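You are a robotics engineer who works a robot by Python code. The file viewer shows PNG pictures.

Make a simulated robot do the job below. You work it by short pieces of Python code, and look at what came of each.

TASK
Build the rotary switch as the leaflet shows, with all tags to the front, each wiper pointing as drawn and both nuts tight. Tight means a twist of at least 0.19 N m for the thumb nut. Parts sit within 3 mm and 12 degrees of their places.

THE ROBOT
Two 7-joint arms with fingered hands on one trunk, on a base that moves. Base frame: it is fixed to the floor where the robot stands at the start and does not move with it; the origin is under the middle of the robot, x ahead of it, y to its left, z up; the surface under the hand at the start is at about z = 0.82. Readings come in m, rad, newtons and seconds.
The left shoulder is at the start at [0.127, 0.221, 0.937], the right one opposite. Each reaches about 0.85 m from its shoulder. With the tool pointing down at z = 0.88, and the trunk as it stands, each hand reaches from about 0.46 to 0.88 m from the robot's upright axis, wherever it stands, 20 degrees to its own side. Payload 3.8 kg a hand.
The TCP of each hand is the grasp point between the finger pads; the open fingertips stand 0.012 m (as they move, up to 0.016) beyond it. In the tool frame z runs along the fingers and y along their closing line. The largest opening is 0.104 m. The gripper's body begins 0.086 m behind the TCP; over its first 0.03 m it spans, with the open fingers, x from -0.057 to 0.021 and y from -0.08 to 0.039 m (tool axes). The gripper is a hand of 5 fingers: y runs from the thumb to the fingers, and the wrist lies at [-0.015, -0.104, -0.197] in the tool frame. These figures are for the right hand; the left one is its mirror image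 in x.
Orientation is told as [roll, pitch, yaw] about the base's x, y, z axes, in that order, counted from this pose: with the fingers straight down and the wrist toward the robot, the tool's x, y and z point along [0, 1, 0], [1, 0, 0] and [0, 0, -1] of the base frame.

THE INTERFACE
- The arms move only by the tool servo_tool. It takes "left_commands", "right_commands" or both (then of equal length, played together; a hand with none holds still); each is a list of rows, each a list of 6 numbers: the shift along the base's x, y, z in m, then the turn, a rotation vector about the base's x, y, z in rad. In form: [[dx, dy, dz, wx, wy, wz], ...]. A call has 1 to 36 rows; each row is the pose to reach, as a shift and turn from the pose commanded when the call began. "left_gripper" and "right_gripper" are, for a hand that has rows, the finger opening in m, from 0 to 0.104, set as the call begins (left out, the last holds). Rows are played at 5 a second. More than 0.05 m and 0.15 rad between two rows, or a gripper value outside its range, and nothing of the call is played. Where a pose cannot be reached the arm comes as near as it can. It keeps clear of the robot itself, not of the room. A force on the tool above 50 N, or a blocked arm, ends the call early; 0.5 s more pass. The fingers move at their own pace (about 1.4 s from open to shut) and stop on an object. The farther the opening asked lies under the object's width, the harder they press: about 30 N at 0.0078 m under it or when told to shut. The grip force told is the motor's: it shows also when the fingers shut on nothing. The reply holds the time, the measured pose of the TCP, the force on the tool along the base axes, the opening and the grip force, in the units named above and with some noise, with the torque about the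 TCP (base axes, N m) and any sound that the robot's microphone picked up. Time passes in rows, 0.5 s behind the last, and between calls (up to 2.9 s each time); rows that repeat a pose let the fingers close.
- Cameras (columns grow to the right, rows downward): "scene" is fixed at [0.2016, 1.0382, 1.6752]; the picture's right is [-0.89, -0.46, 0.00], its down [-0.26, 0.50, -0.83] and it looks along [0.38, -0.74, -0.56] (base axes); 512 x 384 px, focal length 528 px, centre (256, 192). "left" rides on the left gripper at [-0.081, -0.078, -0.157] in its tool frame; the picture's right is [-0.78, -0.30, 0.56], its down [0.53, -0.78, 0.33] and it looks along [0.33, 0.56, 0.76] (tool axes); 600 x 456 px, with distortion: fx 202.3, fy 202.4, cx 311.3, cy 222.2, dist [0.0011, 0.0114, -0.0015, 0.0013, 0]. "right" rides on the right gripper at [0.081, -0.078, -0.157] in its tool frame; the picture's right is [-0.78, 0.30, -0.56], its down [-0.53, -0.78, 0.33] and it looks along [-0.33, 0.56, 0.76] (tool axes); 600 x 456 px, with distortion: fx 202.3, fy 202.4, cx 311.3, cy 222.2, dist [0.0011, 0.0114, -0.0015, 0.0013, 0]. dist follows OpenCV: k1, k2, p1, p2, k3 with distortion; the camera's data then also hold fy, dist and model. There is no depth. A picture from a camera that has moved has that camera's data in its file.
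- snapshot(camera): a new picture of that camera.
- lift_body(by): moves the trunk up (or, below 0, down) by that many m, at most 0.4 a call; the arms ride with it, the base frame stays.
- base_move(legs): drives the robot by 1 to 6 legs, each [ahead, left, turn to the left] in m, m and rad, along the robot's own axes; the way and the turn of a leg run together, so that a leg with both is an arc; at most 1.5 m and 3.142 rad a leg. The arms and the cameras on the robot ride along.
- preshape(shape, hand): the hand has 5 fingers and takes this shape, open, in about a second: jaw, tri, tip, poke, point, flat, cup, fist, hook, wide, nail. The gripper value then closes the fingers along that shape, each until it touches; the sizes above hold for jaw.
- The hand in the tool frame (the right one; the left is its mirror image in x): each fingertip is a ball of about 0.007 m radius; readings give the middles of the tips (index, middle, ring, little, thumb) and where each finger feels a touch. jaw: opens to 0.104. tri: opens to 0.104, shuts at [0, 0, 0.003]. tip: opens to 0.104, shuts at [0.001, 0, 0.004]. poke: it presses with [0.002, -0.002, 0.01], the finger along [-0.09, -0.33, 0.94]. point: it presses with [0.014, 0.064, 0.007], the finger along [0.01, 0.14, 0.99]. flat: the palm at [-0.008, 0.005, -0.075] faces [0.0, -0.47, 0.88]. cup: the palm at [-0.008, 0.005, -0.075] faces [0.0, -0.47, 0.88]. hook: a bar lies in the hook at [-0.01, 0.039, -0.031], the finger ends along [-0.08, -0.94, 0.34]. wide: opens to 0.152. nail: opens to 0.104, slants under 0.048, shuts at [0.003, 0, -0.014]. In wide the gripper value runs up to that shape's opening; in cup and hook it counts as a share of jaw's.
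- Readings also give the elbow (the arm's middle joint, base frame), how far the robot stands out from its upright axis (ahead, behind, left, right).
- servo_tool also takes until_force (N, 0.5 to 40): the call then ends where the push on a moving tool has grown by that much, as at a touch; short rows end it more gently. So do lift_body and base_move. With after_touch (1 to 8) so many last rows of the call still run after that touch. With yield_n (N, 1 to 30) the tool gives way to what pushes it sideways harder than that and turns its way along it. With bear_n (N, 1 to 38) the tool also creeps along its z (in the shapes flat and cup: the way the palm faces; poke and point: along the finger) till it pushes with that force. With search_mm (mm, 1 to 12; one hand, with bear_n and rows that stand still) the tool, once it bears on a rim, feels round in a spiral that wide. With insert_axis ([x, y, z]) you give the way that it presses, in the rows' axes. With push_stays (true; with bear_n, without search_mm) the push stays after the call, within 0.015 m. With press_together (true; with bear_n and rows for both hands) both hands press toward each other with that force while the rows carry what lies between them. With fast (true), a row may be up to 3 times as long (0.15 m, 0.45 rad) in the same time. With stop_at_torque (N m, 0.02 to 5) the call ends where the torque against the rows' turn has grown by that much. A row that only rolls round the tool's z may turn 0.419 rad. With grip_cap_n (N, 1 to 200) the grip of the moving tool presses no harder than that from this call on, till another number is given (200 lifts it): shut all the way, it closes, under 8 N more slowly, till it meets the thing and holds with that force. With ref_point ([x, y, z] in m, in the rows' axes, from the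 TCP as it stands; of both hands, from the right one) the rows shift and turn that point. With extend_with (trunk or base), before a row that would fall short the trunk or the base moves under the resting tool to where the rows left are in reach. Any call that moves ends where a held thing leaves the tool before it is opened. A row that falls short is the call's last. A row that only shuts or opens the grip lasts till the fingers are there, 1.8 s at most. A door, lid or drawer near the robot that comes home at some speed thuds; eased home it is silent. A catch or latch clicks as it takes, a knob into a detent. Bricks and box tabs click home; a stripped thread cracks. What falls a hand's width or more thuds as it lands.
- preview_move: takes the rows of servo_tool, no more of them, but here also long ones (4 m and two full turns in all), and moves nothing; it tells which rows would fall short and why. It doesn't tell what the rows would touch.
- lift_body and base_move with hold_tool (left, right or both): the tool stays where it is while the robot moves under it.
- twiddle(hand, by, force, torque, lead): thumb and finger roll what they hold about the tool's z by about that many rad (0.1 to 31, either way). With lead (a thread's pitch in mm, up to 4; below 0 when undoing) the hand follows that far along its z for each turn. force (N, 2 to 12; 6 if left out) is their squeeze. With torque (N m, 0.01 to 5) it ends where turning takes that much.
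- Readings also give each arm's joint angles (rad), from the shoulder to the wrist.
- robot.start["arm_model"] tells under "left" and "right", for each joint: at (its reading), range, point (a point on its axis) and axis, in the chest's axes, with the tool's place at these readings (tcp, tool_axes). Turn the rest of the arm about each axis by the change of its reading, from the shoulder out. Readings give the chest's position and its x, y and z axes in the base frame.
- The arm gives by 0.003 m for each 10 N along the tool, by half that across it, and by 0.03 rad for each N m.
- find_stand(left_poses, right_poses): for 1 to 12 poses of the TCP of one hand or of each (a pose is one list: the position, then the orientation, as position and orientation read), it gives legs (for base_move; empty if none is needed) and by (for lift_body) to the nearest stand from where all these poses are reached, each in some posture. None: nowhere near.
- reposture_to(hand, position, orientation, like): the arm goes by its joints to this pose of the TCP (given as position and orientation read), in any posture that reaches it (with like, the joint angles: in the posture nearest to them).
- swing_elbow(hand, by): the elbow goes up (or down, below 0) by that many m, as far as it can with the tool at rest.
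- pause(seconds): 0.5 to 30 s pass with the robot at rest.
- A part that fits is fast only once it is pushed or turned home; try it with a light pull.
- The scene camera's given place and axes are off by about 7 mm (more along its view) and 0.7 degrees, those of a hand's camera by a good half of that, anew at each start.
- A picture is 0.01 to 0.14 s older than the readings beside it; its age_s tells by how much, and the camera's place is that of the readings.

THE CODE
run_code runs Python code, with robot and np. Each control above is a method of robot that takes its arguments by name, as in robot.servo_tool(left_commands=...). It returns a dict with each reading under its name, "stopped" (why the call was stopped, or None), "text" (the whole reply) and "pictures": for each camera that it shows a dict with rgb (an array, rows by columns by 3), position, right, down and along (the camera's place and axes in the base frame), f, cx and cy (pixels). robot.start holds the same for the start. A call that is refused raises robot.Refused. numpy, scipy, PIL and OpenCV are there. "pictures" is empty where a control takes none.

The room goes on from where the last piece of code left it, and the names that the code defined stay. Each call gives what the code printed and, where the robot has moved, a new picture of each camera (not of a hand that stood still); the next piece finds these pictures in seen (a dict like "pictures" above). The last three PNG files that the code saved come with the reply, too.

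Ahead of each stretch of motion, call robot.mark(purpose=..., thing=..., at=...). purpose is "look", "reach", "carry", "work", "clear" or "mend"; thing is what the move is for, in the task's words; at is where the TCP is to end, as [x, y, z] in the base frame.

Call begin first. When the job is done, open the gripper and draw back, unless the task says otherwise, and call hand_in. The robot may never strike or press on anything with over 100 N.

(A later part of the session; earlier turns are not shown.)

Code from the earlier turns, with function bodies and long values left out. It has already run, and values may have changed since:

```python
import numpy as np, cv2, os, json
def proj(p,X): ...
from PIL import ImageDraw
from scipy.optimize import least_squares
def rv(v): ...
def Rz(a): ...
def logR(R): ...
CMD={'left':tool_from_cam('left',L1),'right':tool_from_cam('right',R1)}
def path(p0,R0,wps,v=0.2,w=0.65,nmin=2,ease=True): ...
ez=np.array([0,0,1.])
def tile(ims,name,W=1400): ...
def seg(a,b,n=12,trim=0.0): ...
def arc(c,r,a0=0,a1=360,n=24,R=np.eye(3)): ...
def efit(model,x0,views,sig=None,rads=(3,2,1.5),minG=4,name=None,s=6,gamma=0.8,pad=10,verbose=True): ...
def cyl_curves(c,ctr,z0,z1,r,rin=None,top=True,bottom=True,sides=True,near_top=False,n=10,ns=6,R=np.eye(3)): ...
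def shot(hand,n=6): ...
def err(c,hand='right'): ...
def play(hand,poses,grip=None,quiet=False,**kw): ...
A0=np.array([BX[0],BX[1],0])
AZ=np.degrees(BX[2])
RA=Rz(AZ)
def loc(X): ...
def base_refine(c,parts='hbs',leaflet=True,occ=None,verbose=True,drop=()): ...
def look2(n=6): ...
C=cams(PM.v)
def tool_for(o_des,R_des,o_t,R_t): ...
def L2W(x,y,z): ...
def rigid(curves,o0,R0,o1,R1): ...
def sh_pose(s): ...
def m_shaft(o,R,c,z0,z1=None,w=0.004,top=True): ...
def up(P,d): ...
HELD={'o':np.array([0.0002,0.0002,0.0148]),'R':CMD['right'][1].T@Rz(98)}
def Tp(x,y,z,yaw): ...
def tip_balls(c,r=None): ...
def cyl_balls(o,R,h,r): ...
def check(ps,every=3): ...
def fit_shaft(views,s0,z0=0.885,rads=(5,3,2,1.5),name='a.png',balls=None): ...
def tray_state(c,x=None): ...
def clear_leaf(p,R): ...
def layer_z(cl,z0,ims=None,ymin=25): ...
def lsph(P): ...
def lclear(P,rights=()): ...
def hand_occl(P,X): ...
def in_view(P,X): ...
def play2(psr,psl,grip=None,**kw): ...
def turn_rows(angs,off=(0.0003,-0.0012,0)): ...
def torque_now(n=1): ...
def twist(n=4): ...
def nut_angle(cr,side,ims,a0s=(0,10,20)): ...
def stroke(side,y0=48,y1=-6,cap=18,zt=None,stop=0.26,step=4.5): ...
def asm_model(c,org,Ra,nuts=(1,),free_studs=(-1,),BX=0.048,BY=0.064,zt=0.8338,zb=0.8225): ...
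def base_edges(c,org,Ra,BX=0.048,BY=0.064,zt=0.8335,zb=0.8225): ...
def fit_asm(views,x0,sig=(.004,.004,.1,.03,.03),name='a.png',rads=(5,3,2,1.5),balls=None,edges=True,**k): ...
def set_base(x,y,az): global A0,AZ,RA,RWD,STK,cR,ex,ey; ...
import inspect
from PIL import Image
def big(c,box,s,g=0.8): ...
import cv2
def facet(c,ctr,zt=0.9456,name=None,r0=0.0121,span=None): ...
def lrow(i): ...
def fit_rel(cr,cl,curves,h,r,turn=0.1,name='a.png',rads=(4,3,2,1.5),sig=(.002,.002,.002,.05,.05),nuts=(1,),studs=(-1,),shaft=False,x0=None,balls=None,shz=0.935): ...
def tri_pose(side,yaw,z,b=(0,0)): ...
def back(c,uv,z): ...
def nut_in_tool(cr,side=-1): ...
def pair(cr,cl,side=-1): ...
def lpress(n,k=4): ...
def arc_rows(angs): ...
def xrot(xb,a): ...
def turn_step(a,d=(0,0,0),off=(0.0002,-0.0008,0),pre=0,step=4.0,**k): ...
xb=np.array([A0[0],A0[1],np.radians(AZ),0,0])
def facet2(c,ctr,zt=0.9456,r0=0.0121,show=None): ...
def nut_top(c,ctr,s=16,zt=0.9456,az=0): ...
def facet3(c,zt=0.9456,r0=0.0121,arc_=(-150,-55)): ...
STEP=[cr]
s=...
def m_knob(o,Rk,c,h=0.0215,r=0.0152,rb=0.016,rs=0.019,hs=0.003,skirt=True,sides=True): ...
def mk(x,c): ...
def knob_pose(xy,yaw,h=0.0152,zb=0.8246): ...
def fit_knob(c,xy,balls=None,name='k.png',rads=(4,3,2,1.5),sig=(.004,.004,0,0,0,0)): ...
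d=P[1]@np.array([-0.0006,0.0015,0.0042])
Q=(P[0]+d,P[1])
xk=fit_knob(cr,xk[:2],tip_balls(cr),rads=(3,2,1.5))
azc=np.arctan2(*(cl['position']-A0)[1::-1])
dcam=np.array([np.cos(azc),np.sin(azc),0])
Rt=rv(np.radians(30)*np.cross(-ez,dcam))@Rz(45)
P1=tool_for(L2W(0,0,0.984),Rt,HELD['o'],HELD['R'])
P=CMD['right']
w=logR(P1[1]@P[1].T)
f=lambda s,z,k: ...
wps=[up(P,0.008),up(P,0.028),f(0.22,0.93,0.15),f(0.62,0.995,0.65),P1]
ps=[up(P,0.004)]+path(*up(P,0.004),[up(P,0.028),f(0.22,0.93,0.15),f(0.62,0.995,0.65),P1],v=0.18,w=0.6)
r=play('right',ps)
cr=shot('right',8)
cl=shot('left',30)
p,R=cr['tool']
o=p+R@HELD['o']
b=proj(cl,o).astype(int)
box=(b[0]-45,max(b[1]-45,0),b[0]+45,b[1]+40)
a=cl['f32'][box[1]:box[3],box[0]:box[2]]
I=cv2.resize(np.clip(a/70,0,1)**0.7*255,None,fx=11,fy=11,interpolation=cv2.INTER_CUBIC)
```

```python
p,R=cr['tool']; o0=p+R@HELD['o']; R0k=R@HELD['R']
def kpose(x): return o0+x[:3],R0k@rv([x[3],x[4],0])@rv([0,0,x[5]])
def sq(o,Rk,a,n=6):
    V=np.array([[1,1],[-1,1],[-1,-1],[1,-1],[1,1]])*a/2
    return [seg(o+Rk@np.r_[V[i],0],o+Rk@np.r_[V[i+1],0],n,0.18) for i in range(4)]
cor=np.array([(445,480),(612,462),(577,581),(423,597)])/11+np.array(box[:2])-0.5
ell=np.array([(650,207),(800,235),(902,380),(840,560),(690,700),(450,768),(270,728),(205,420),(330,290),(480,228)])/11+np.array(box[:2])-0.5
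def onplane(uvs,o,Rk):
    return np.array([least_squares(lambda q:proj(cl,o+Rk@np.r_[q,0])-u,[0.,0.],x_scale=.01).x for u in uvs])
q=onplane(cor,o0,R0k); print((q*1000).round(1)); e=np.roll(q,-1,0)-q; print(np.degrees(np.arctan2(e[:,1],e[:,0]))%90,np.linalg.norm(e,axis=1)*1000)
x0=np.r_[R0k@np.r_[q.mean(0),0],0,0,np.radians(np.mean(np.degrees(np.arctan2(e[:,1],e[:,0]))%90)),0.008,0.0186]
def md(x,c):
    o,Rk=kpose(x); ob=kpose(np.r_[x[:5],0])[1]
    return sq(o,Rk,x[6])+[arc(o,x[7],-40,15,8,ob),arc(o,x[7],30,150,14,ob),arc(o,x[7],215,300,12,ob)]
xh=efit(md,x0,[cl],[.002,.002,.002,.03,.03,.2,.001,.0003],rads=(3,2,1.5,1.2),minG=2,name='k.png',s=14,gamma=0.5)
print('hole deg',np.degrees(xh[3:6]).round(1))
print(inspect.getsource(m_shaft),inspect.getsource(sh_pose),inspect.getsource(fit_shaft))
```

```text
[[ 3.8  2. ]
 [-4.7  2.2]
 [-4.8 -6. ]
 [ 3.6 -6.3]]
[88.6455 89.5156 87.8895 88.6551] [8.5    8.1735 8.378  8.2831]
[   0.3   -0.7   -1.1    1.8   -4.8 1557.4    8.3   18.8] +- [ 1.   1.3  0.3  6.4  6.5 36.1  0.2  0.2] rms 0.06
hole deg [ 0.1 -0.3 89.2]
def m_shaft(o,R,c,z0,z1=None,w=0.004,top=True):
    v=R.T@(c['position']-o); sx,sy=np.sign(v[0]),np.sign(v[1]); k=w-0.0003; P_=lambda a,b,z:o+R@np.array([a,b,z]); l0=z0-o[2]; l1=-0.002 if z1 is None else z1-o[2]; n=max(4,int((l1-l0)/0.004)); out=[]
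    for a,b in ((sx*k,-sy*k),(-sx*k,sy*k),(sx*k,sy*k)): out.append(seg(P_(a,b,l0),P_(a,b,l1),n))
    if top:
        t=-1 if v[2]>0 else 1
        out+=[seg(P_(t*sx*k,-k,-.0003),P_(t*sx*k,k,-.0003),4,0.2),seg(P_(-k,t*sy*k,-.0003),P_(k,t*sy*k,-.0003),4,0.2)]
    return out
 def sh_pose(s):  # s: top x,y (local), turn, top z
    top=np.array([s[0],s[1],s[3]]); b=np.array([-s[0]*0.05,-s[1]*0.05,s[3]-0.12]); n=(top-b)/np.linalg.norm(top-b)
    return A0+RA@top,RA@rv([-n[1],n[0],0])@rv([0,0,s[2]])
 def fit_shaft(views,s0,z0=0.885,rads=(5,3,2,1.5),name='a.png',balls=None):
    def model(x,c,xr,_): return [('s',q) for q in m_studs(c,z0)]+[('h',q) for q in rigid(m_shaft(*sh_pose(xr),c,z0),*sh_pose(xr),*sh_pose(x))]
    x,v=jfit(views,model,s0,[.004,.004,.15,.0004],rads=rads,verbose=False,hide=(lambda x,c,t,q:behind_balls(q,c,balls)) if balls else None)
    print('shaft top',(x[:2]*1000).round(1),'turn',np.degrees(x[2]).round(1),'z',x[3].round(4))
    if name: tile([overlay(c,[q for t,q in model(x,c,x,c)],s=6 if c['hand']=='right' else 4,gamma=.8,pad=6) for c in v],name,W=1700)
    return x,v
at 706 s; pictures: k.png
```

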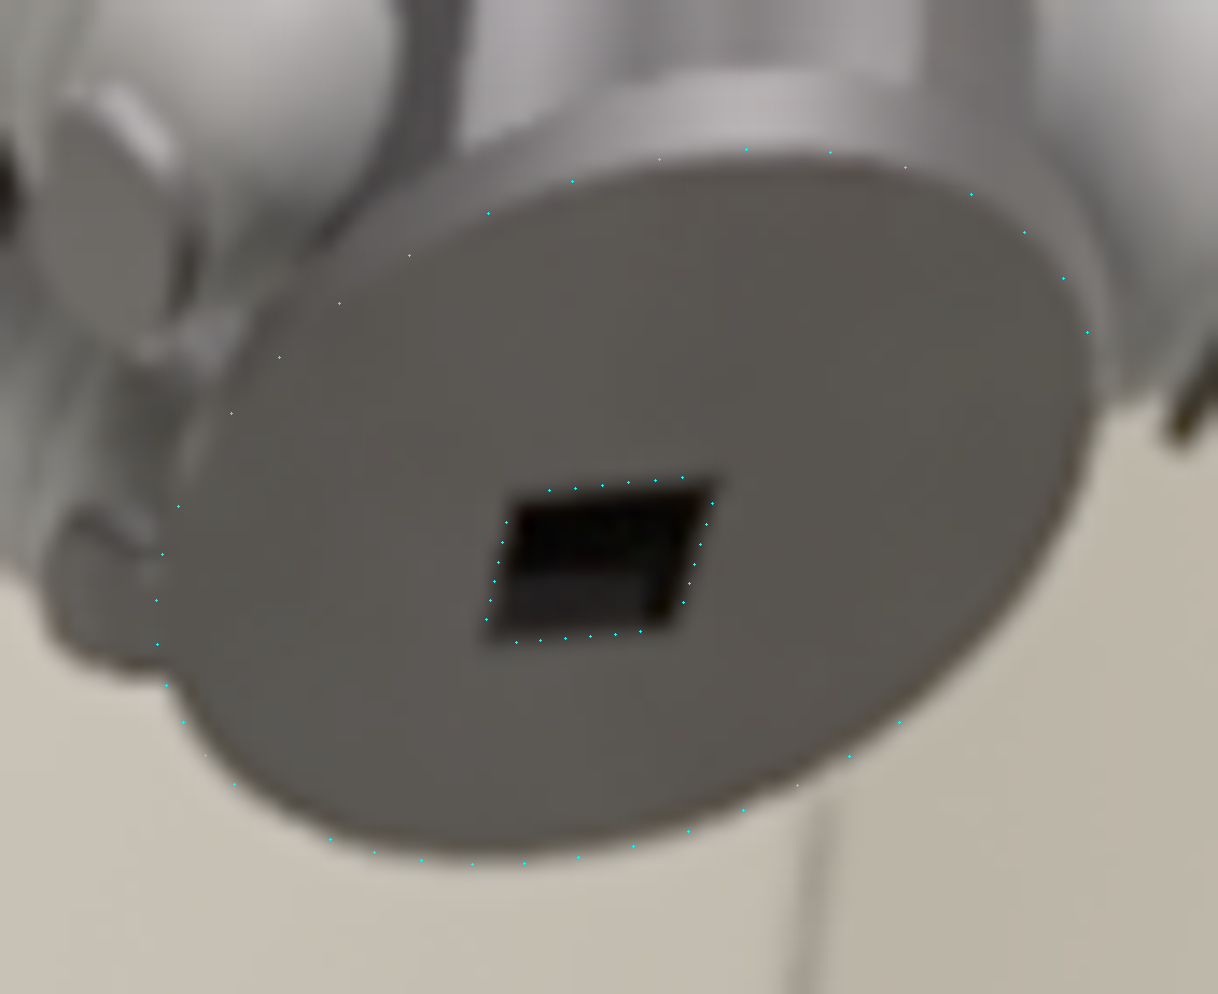

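```python
HELD['R']=HELD['R']@Rz(np.degrees(xh[5])-90)
crr=base_refine(C['Rk4']); clr=base_refine(C['Lk4'])
x=fit_asm([clr],xb,sig=(.003,.003,.05,0,0),edges=True,rads=(4,3,2,1.5),nuts=(1,-1),free_studs=(),name=None)
x=fit_asm([crr,clr],xb,sig=(.003,.003,.05,0,0),balls=tip_balls(crr)+cyl_balls(*kpose(xh),0.021,0.019),edges=True,rads=(4,3,2,1.5),nuts=(1,-1),free_studs=(),name=None)
set_base(x[0],x[1],np.degrees(x[2])); xb=x.copy()
ims=[]
for c in (C['Rn9'],STEP[-2],C['Rn5'],C['Rn8'],C['Rn4']):
    xx=fit_asm([c],xb if c is not C['Rn4'] else [0.6247,0.1555,np.radians(8.25),0,0],sig=(.003,.003,.05,0,0),balls=tip_balls(c),edges=True,rads=(4,3,2,1.5),nuts=(1,),free_studs=(),name=None)
    g=np.arange(-0.009,0.009,0.00005); Ra=rv([0,0,xx[2]]); W=np.r_[xx[:2],0.9565]-g[:,None,None]*Ra[:,0]-g[None,:,None]*Ra[:,1]; u=proj(c,W).astype(np.float32)
    I=Image.fromarray(np.clip(cv2.remap(c['f32'],u[...,0],u[...,1],cv2.INTER_CUBIC),0,255).astype(np.uint8)); d=ImageDraw.Draw(I); d.line([(180,0),(180,360)],fill=(0,255,255)); d.line([(0,180),(360,180)],fill=(0,255,255)); ims.append(I)
b=proj(clr,L2W(0,0,0.945)).astype(int); ims.append(big(clr,(b[0]-25,b[1]-30,b[0]+25,b[1]+30),14))
s=efit(lambda x_,c:m_shaft(*sh_pose(x_),c,0.935),[0,0,-0.1,0.9568],[clr],[.001,.001,.15,.001],rads=(3,2,1.5),minG=2,name=ims,s=14); print(np.degrees(s[2]))
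tile(ims,'v.png',W=1850)
```

```text
refine n 21 [-0.3 -0.7 -1.   1.9  1.1 -0.9] rms 0.1
refine n 15 [-0.3 -0.5 -0.6 -0.5 -0.  -0.4] rms 0.11
base [614.5 163.1] az -2.31 tilt [0. 0.] moved mm [-21.9  12.5] turned -22.9
base [614.4 163.5] az -2.44 tilt [0. 0.] moved mm [-22.1  12.8] turned -23.0
base [615.  163.1] az -0.58 tilt [0. 0.] moved mm [-21.4  12.5] turned -21.2
base [614.9 162.9] az -0.89 tilt [0. 0.] moved mm [-21.6  12.3] turned -21.5
base [615.3 163. ] az -1.21 tilt [0. 0.] moved mm [-21.2  12.3] turned -21.8
base [614.7 164.2] az -1.07 tilt [0. 0.] moved mm [-21.7  13.5] turned -21.6
base [624.2 156.4] az 8.06 tilt [0. 0.] moved mm [-12.3   5.8] turned -12.5
Traceback (most recent call last):
  File "code344", line 12, in <module>
    s=efit(lambda x_,c:m_shaft(*sh_pose(x_),c,0.935),[0,0,-0.1,0.9568],[clr],[.001,.001,.15,.001],rads=(3,2,1.5),minG=2,name=ims,s=14); print(np.degrees(s[2]))
  File "code29", line 31, in efit
    o=least_squares(F,x[fr],x_scale=np.minimum(sig[fr],0.01),max_nfev=15); x[fr]=o.x
  File "code29", line 28, in F
    for cv_,(e,nn,w) in zip(model(xx,c),Ms): out.append(((proj(c,cv_)-e)*nn).sum(1)*w/0.3)
                                                          ~~~~~~~~~~~^~
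ValueError: operands could not be broadcast together with shapes (5,2) (4,2)
at 706 s; pictures: none, as the robot has not moved
```

```python
s=np.array([0,0,-0.1,0.9568])
for rad in (3,2,1.5):
    sr=s.copy(); A=m_shaft(*sh_pose(sr),clr,0.935)
    s=efit(lambda x_,c:rigid(A,*sh_pose(sr),*sh_pose(x_)),sr,[clr],[.001,.001,.15,.001],rads=(rad,),minG=2,name=ims if rad==1.5 else None,s=14)
print(np.degrees(s[2]))
tile(ims,'v.png',W=1850)
```

```text
[ -0.1   0.4  31.8 957.7] +- [ 0.6  0.8 23.9  0.1] rms 0.36
[ -0.4   0.9  54.4 957.7] +- [ 0.6  0.8 21.5  0.1] rms 0.2
[ -0.7   1.3  57.1 957.7] +- [ 0.6  0.8 21.4  0.1] rms 0.19
3.2696348007193614
at 706 s; pictures: v.png
```

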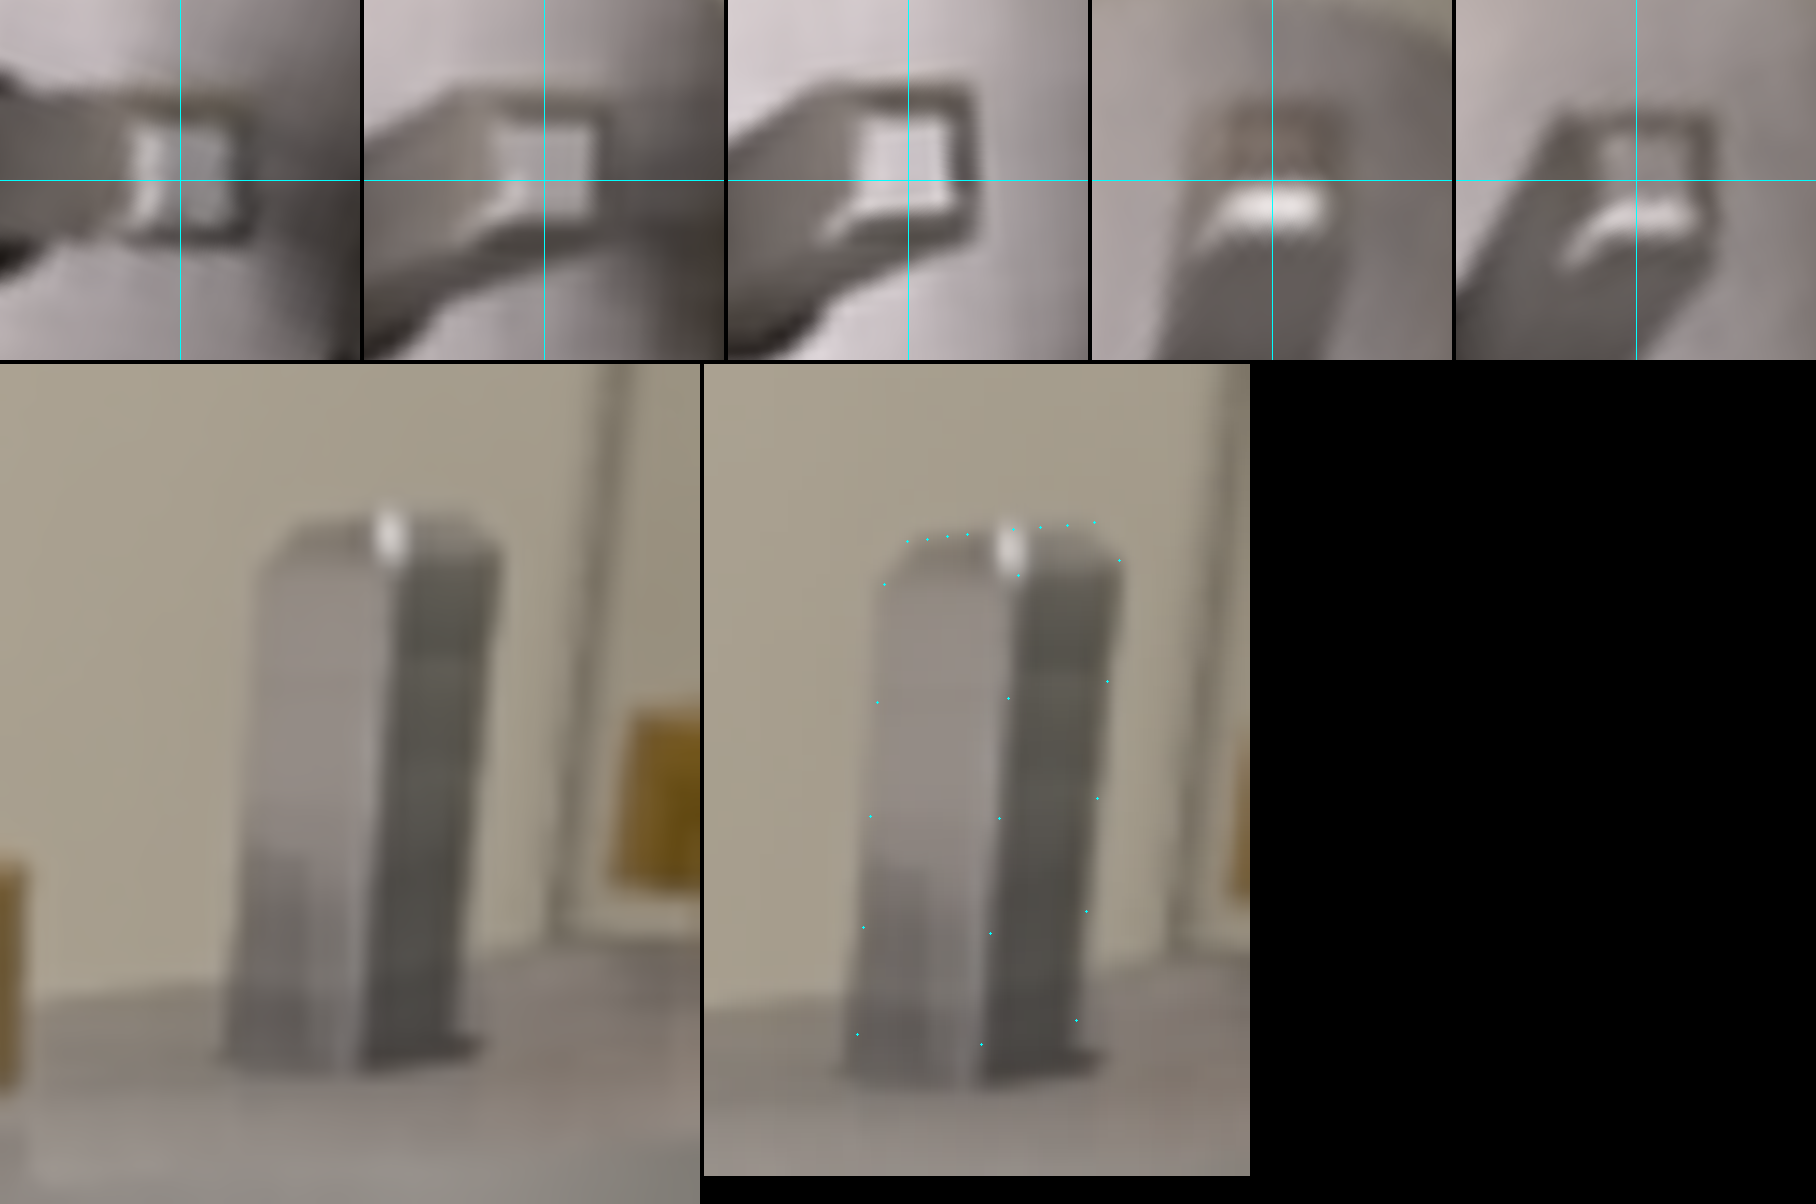

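```python
set_base(0.6146,0.1635,-1.9); xb=np.array([A0[0],A0[1],np.radians(AZ),0,0]); SH=np.array([0,0.0003,-0.01,0.9572])
P=CMD['right']; P1=Tp(0,0.3,0.9605,-2.0); o1=P[0]+P[1]@HELD['o']; o2=P1[0]+P1[1]@HELD['o']; w=logR(P1[1]@P[1].T); print(np.degrees(np.linalg.norm(w)))
ks=[0.04,0.14,0.27,0.40,0.53,0.66,0.79,0.90,0.97,1.0,1.0]; zs=[0,0.02,0.08,0.17,0.28,0.42,0.58,0.74,0.88,0.97,1.0]; ps=[]
for k,z in zip(ks,zs):
    Rk_=rv(w*k)@P[1]; o=np.r_[(o1+(o2-o1)*k)[:2],o1[2]+(o2[2]-o1[2])*z]; ps.append((o-Rk_@HELD['o'],Rk_))
r=play('right',ps)
cr,cl=look2(10); C['Rk5']=cr; C['Lk5']=cl
def knob_curves(o,Rk,c):
    if c['hand']=='right': return m_knob(o,Rk,c,0.021,0.0147,0.0153,0.0187)
    return cyl_curves(c,o,0,0.0032,0.0187,R=Rk,top=False,bottom=True,ns=3,n=12)+cyl_curves(c,o,0.005,0.021,0.015,R=Rk,top=True,bottom=False,ns=6)
o,Rw,vs,l,x=fit_rel(cr,cl,knob_curves,0.021,0.0187,turn=0,nuts=(1,-1),studs=(),shaft=True,sig=(.002,.002,.002,.02,.02))
print('shaft',(x[9:11]*1000).round(1),np.degrees(x[11]).round(1),x[12].round(4))
b=proj(cl,L2W(0,0,0.955)).astype(int); tile([big(cl,(b[0]-50,b[1]-45,b[0]+50,b[1]+40),12,g=0.6)],'v.png',W=2000)
```

```text
54.65921579860755
t 708.0 p [616.4 162.3 978. ] cmd [615.8 164.2 978.2] F [0.6, 0.0, -0.9] T [0.0, -0.02, -0.03] w 0.0252 g 7.3 elb [ 0.55 -0.17  1.13]
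    idx [ 7.9 17.   3.9] thumb [  0.3 -22.5   2.5] touch [[0.0066, 0.0131, 0.0031], [-0.0064, 0.0137, 0.0038], None, None, [-0.0008, -0.0163, 0.0036]]
refine n 15 [ 0.8  0.4  0.4  0.3 -0.3  0.2] rms 0.1
refine n 15 [ 0.  -0.5 -0.8 -0.8  0.5 -0.5] rms 0.1
part local [  1.6  -1.4 961.3] tilt/turn deg [-2.3 -0.9  0.2] base d [-0.2 -0.3] -0.16
in tool [-1.5 -0.5 17.6]
pose err mm [ 0.8 -0.9  0.7] deg [-0.16  0.21  0.3 ]
shaft [-1.7  2.4] 2.0 0.9572
at 708 s; pictures: scene, right, a.png, v.png
```

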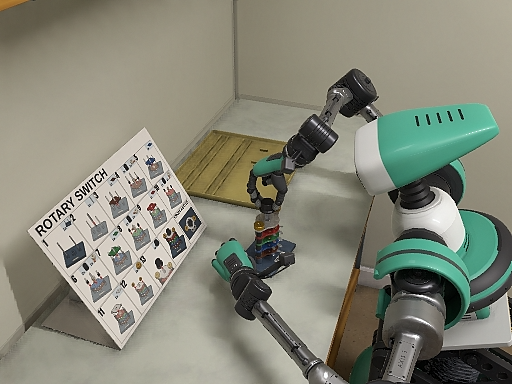

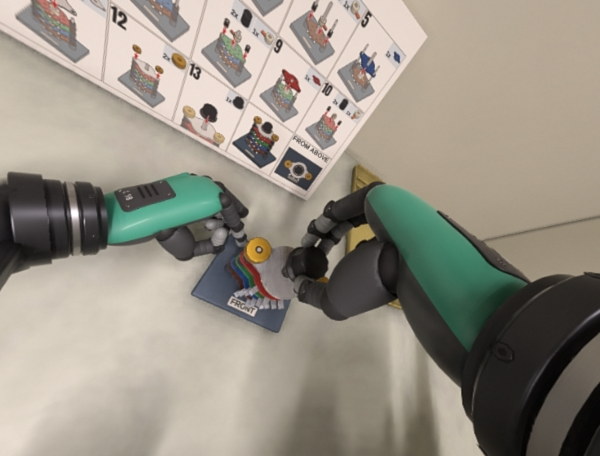

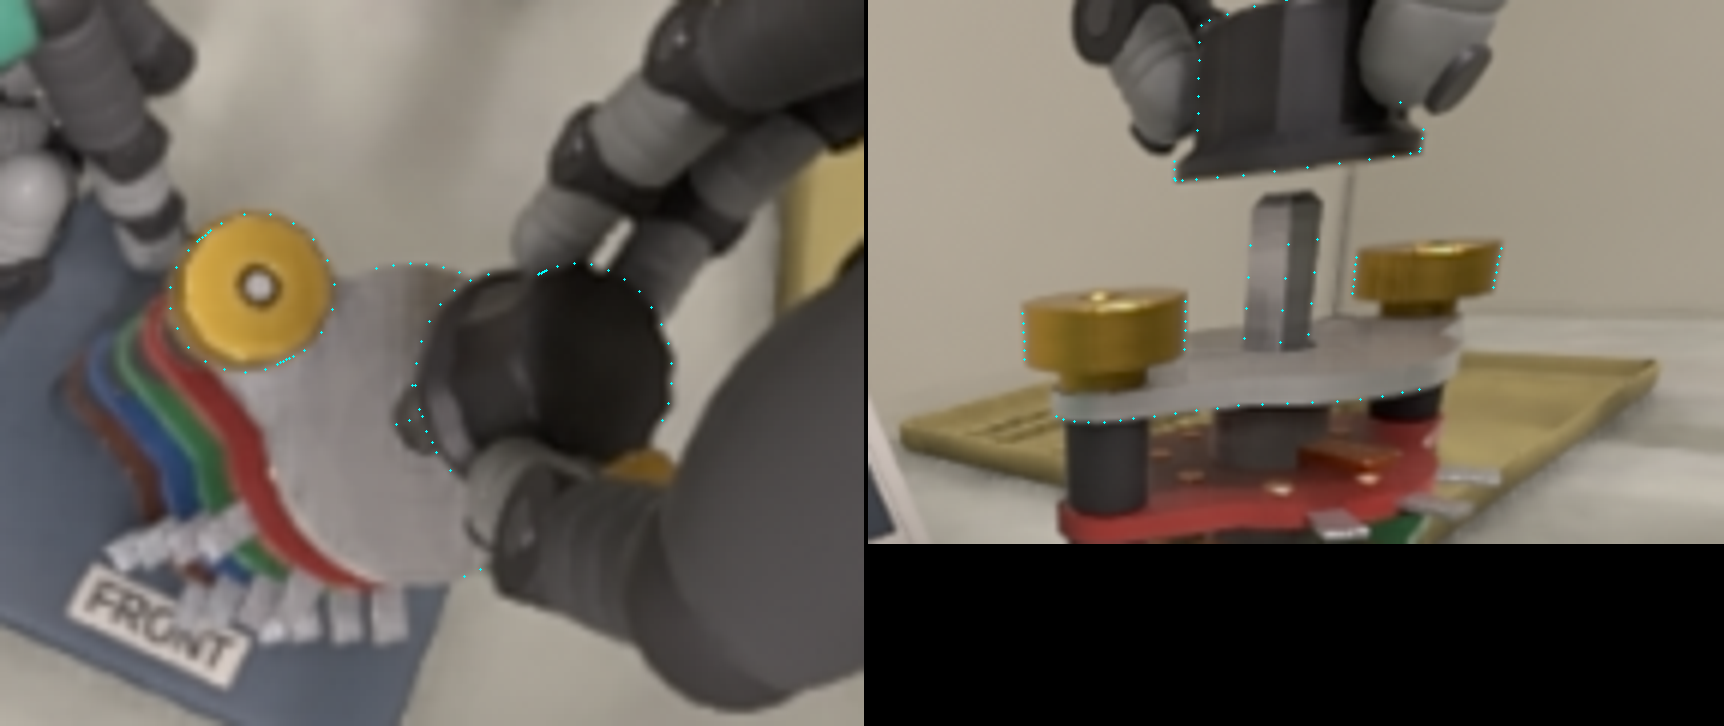

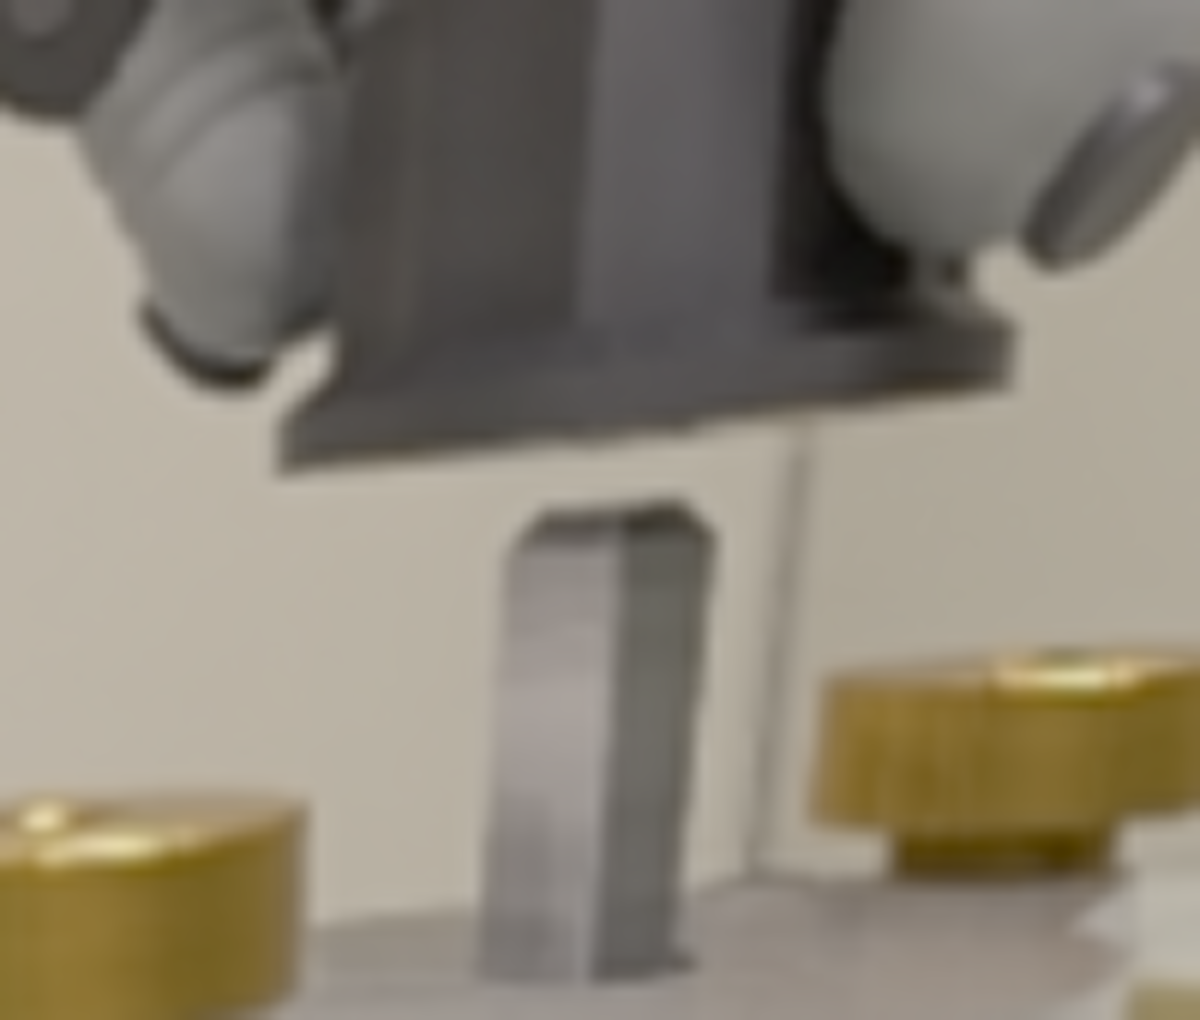

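```python
SH=np.array([0,0.0003,0.0,0.9572])
def knob_curves(o,Rk,c):
    if c['hand']=='right': return m_knob(o,Rk,c,0.021,0.0144,0.0153,0.0187)
    return cyl_curves(c,o,0,0.0032,0.0187,R=Rk,top=False,bottom=True,ns=6,n=12)
o,Rw,vs,l,x=fit_rel(cr,cl,knob_curves,0.021,0.0187,turn=0,nuts=(1,-1),studs=(),shaft=False,sig=(.002,.002,.002,.006,.006))
c=vs[1]; s=SH.copy(); dd=(A0-c['position'])[:2]; dd/=np.linalg.norm(dd); rt=np.array([dd[1],-dd[0]]); rl=RA[:2,:2].T@rt; print('image right (local)',rl)
for rad in (2,1.5):
    sr=s.copy(); A=m_shaft(*sh_pose(sr),c,0.936,top=False,w=0.0042)[:2]
    t=efit(lambda x_,c:rigid(A,*sh_pose(sr),*sh_pose(sr+np.r_[rl*x_[0],0,0])),[0.],[c],[.002],rads=(rad,),minG=2,verbose=False); s=sr+np.r_[rl*t[0],0,0]
org=A0+np.r_[x[6:8],0]
print('shaft (same frame as knob)',(s[:2]*1000).round(2),'knob',loc(o),'lateral diff',((loc(o)[:2]-s[:2]*1000)@rl).round(2))
```

```text
part local [  1.9  -1.9 960.9] tilt/turn deg [-0.7  0.4  0.2] base d [-0.1 -0.3] -0.25
in tool [-2.  -0.2 18.2]
pose err mm [ 0.7 -0.9  0.8] deg [-0.14  0.2   0.29]
image right (local) [-0.7755 -0.6314]
shaft (same frame as knob) [0.05 0.34] knob [  1.8  -2.2 960.9] lateral diff 0.25
at 708 s; pictures: a.png
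```

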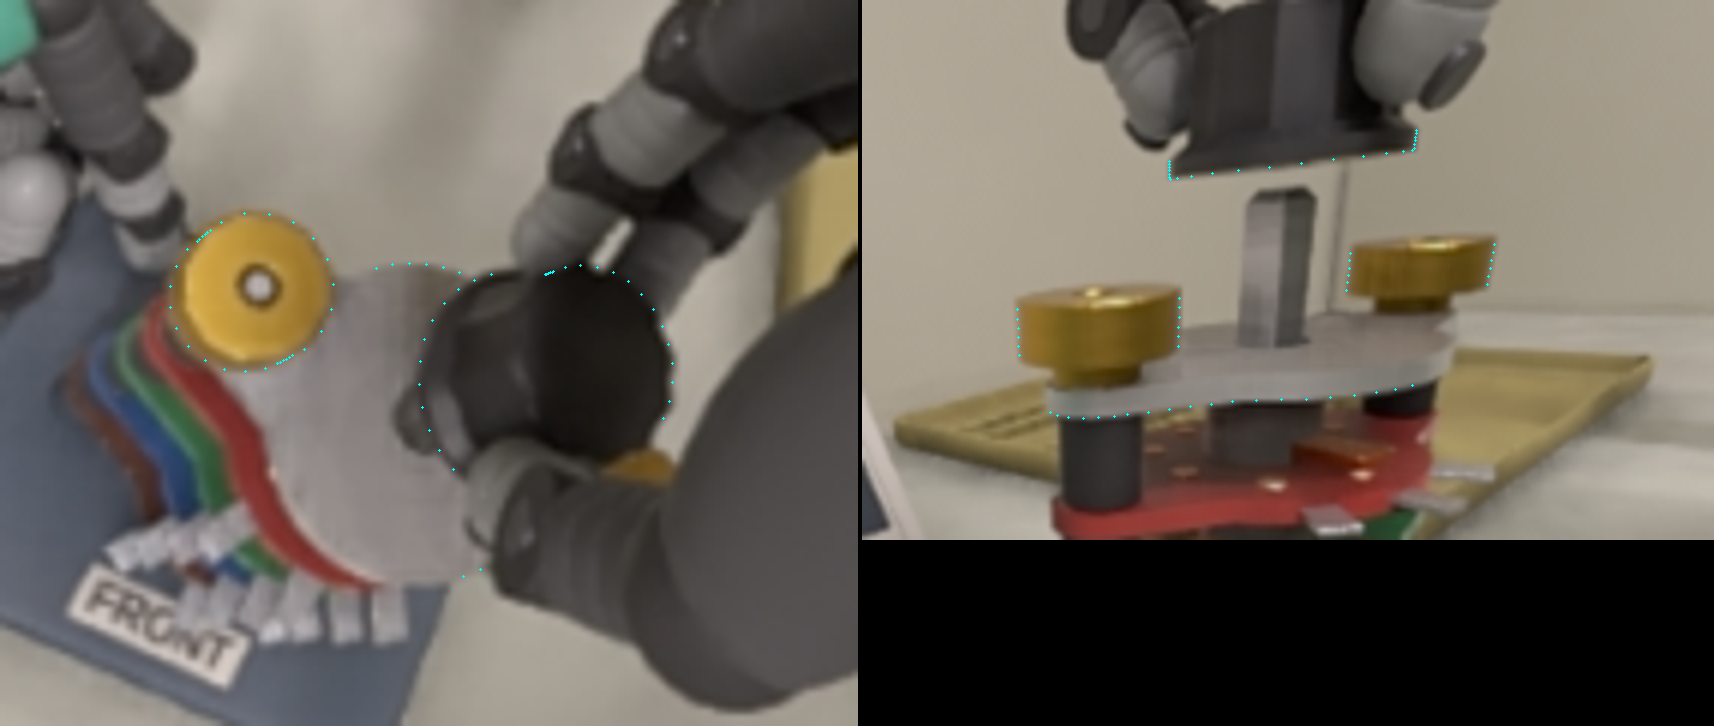

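```python
HELD['o']=np.array([-0.0017,-0.0004,0.018])
P=CMD['right']; d=RA@np.array([-0.0016,0.0022,0])
ps=[(P[0]+d*k+[0,0,-dz],P[1]) for k,dz in ((0.8,0.0006),(1,0.0018),(1,0.0035),(1,0.005),(1,0.0065),(1,0.008),(1,0.0095),(1,0.011))]
r=play('right',ps,until_force=2.5); print(r['stopped'])
cr,cl=look2(8); C['Rk6']=cr; C['Lk6']=cl
o,Rw,vs,l,x=fit_rel(cr,cl,knob_curves,0.021,0.0187,turn=0,nuts=(1,-1),studs=(),shaft=False,sig=(.002,.002,.002,.01,.01))
tile([big(cl,(b[0]-50,b[1]-45,b[0]+50,b[1]+40),12,g=0.6)],'v.png',W=2000)
```

```text
t 709.8 p [613.8 164.6 968.1] cmd [614.3 166.4 967.2] F [0.3, 0.7, -0.3] T [0.0, -0.02, -0.02] w 0.0252 g 7.4 elb [ 0.55 -0.17  1.12]
    idx [ 7.9 17.   3.9] thumb [  0.3 -22.5   2.5] touch [[0.0063, 0.013, 0.004], [-0.0075, 0.0135, 0.0038], None, None, [0.0003, -0.0157, 0.0032]]
None
refine n 14 [ 0.3  0.1  0.8  0.2 -0.7  0.1] rms 0.1
refine n 15 [ 0.  -0.5 -0.7 -0.6  0.5 -0.5] rms 0.1
part local [ -1.1   1.3 951.8] tilt/turn deg [-0.7  0.7  0.3] base d [ 0.  -0.4] -0.43
in tool [-1.2 -0.8 17.3]
pose err mm [ 0.1 -0.8  1.8] deg [-0.17  0.06  0.36]
at 710 s; pictures: scene, right, a.png, v.png
```

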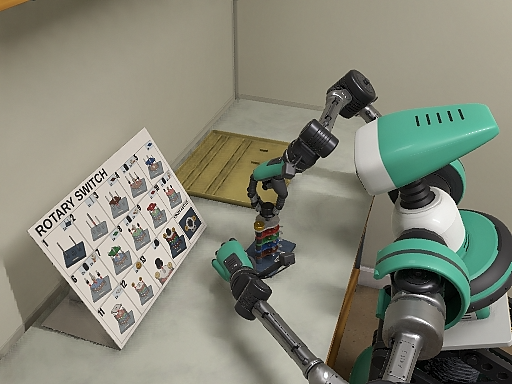

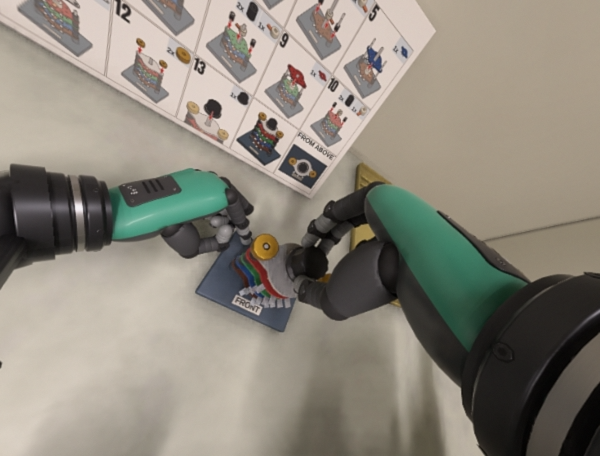

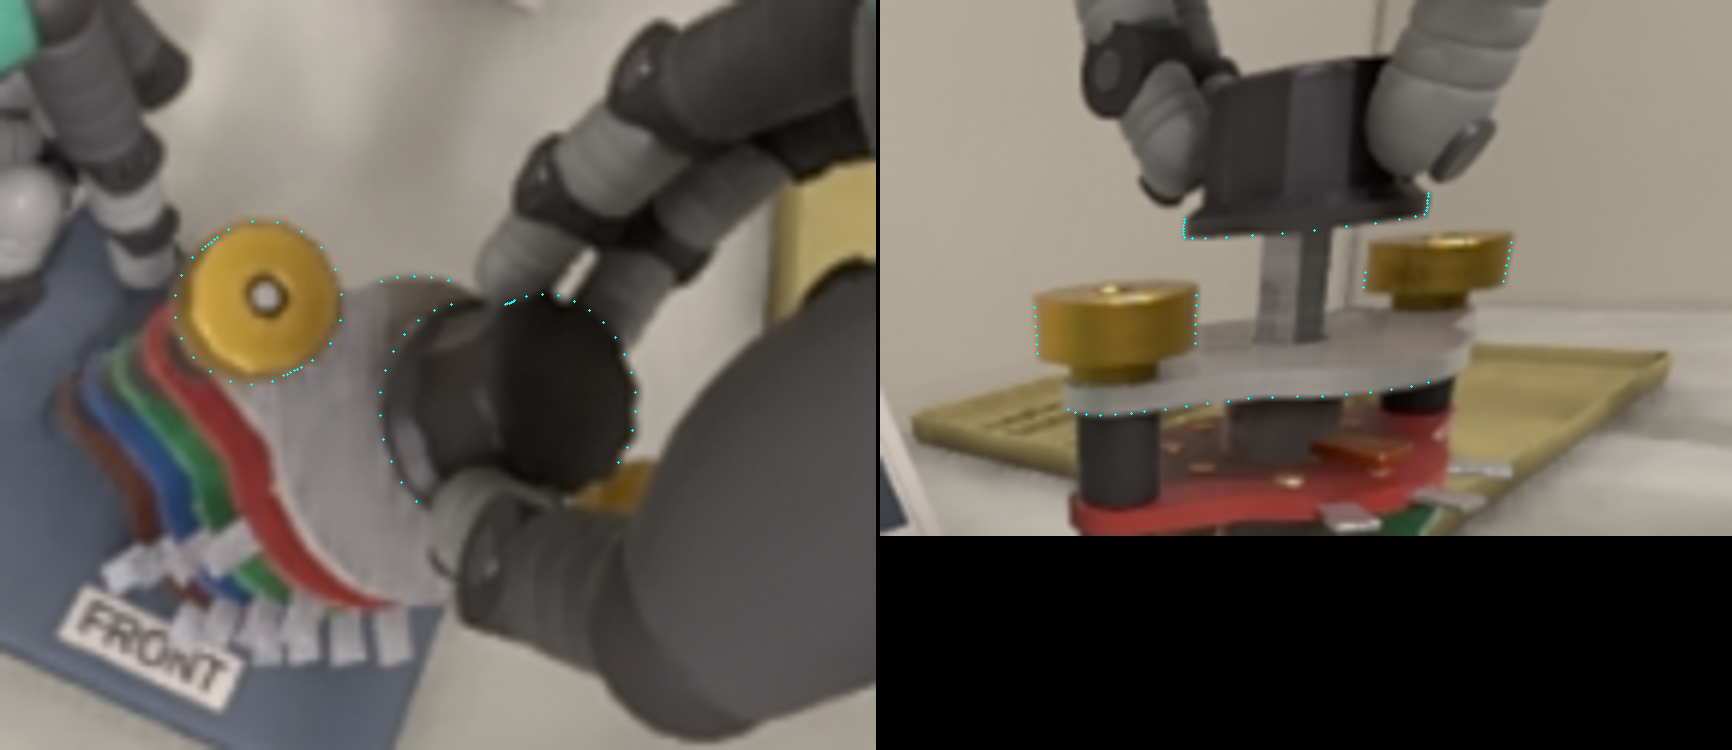

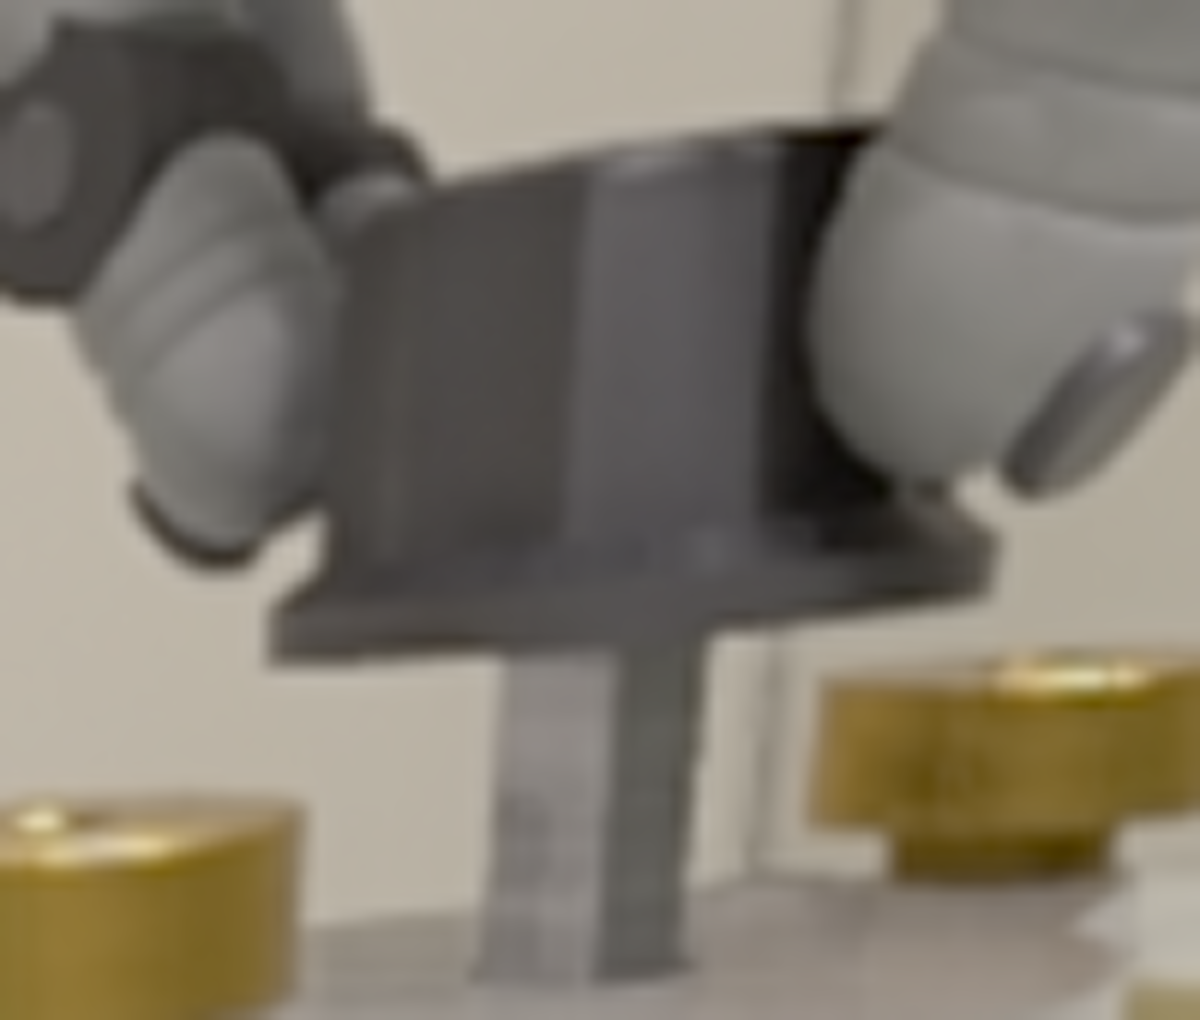

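```python
P=CMD['right']; d=RA@np.array([0.0005,-0.0006,0])
ps=[(P[0]+d*min(1,(i+1)/2)+[0,0,-0.0018*(i+1)],P[1]) for i in range(10)]
robot.mark(purpose='work',thing='knob',at=[float(v) for v in ps[-3][0]])
r=play('right',ps,until_force=5,grip=0.0,grip_cap_n=12); print(r['stopped'],[l_ for l_ in r['text'].split('\n') if 'sound' in l_ or 'click' in l_])
cr,cl=look2(8); C['Rk7']=cr; C['Lk7']=cl
o,Rw,vs,l,x=fit_rel(cr,cl,knob_curves,0.021,0.0187,turn=0,nuts=(1,-1),studs=(),shaft=False,sig=(.002,.002,.003,.01,.01))
tile([big(cl,(b[0]-50,b[1]-35,b[0]+50,b[1]+50),12,g=0.6)],'v.png',W=2000)
```

```text
t 712.0 p [616.3 164.5 957.9] cmd [614.8 165.8 957.9] F [0.5, -0.2, 1.2] T [0.03, -0.01, 0.01] w 0.0254 g 12.0 elb [ 0.55 -0.17  1.12]
    idx [ 8.4 17.2  2.9] thumb [ -1.  -21.3   2. ] touch [[0.0061, 0.0127, 0.0029], [-0.0067, 0.0141, 0.0031], None, None, [-0.001, -0.0163, 0.002]]
    >> stopped in row 9 (right hand): the force on the tool changed by as much as was asked; the commanded pose now lies on the row's line, as far along as the tool got
     heard snap
stopped in row 9 (right hand): the force on the tool changed by as much as was asked; the commanded pose now lies on the row's line, as far along as the tool got []
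refine n 13 [ 1.1 -0.   0.3  0.  -0.2 -0.2] rms 0.11
refine n 15 [ 0.1 -0.5 -1.2 -0.8  0.6 -0.4] rms 0.1
part local [  0.5   0.1 941.9] tilt/turn deg [-0.5  0.3  0.3] base d [-0.5 -0.1] -0.14
in tool [-1.2 -1.1 16.3]
pose err mm [ 1.  -1.   0.3] deg [-0.1   0.14  0.39]
at 712 s; pictures: scene, right, a.png, v.png
```

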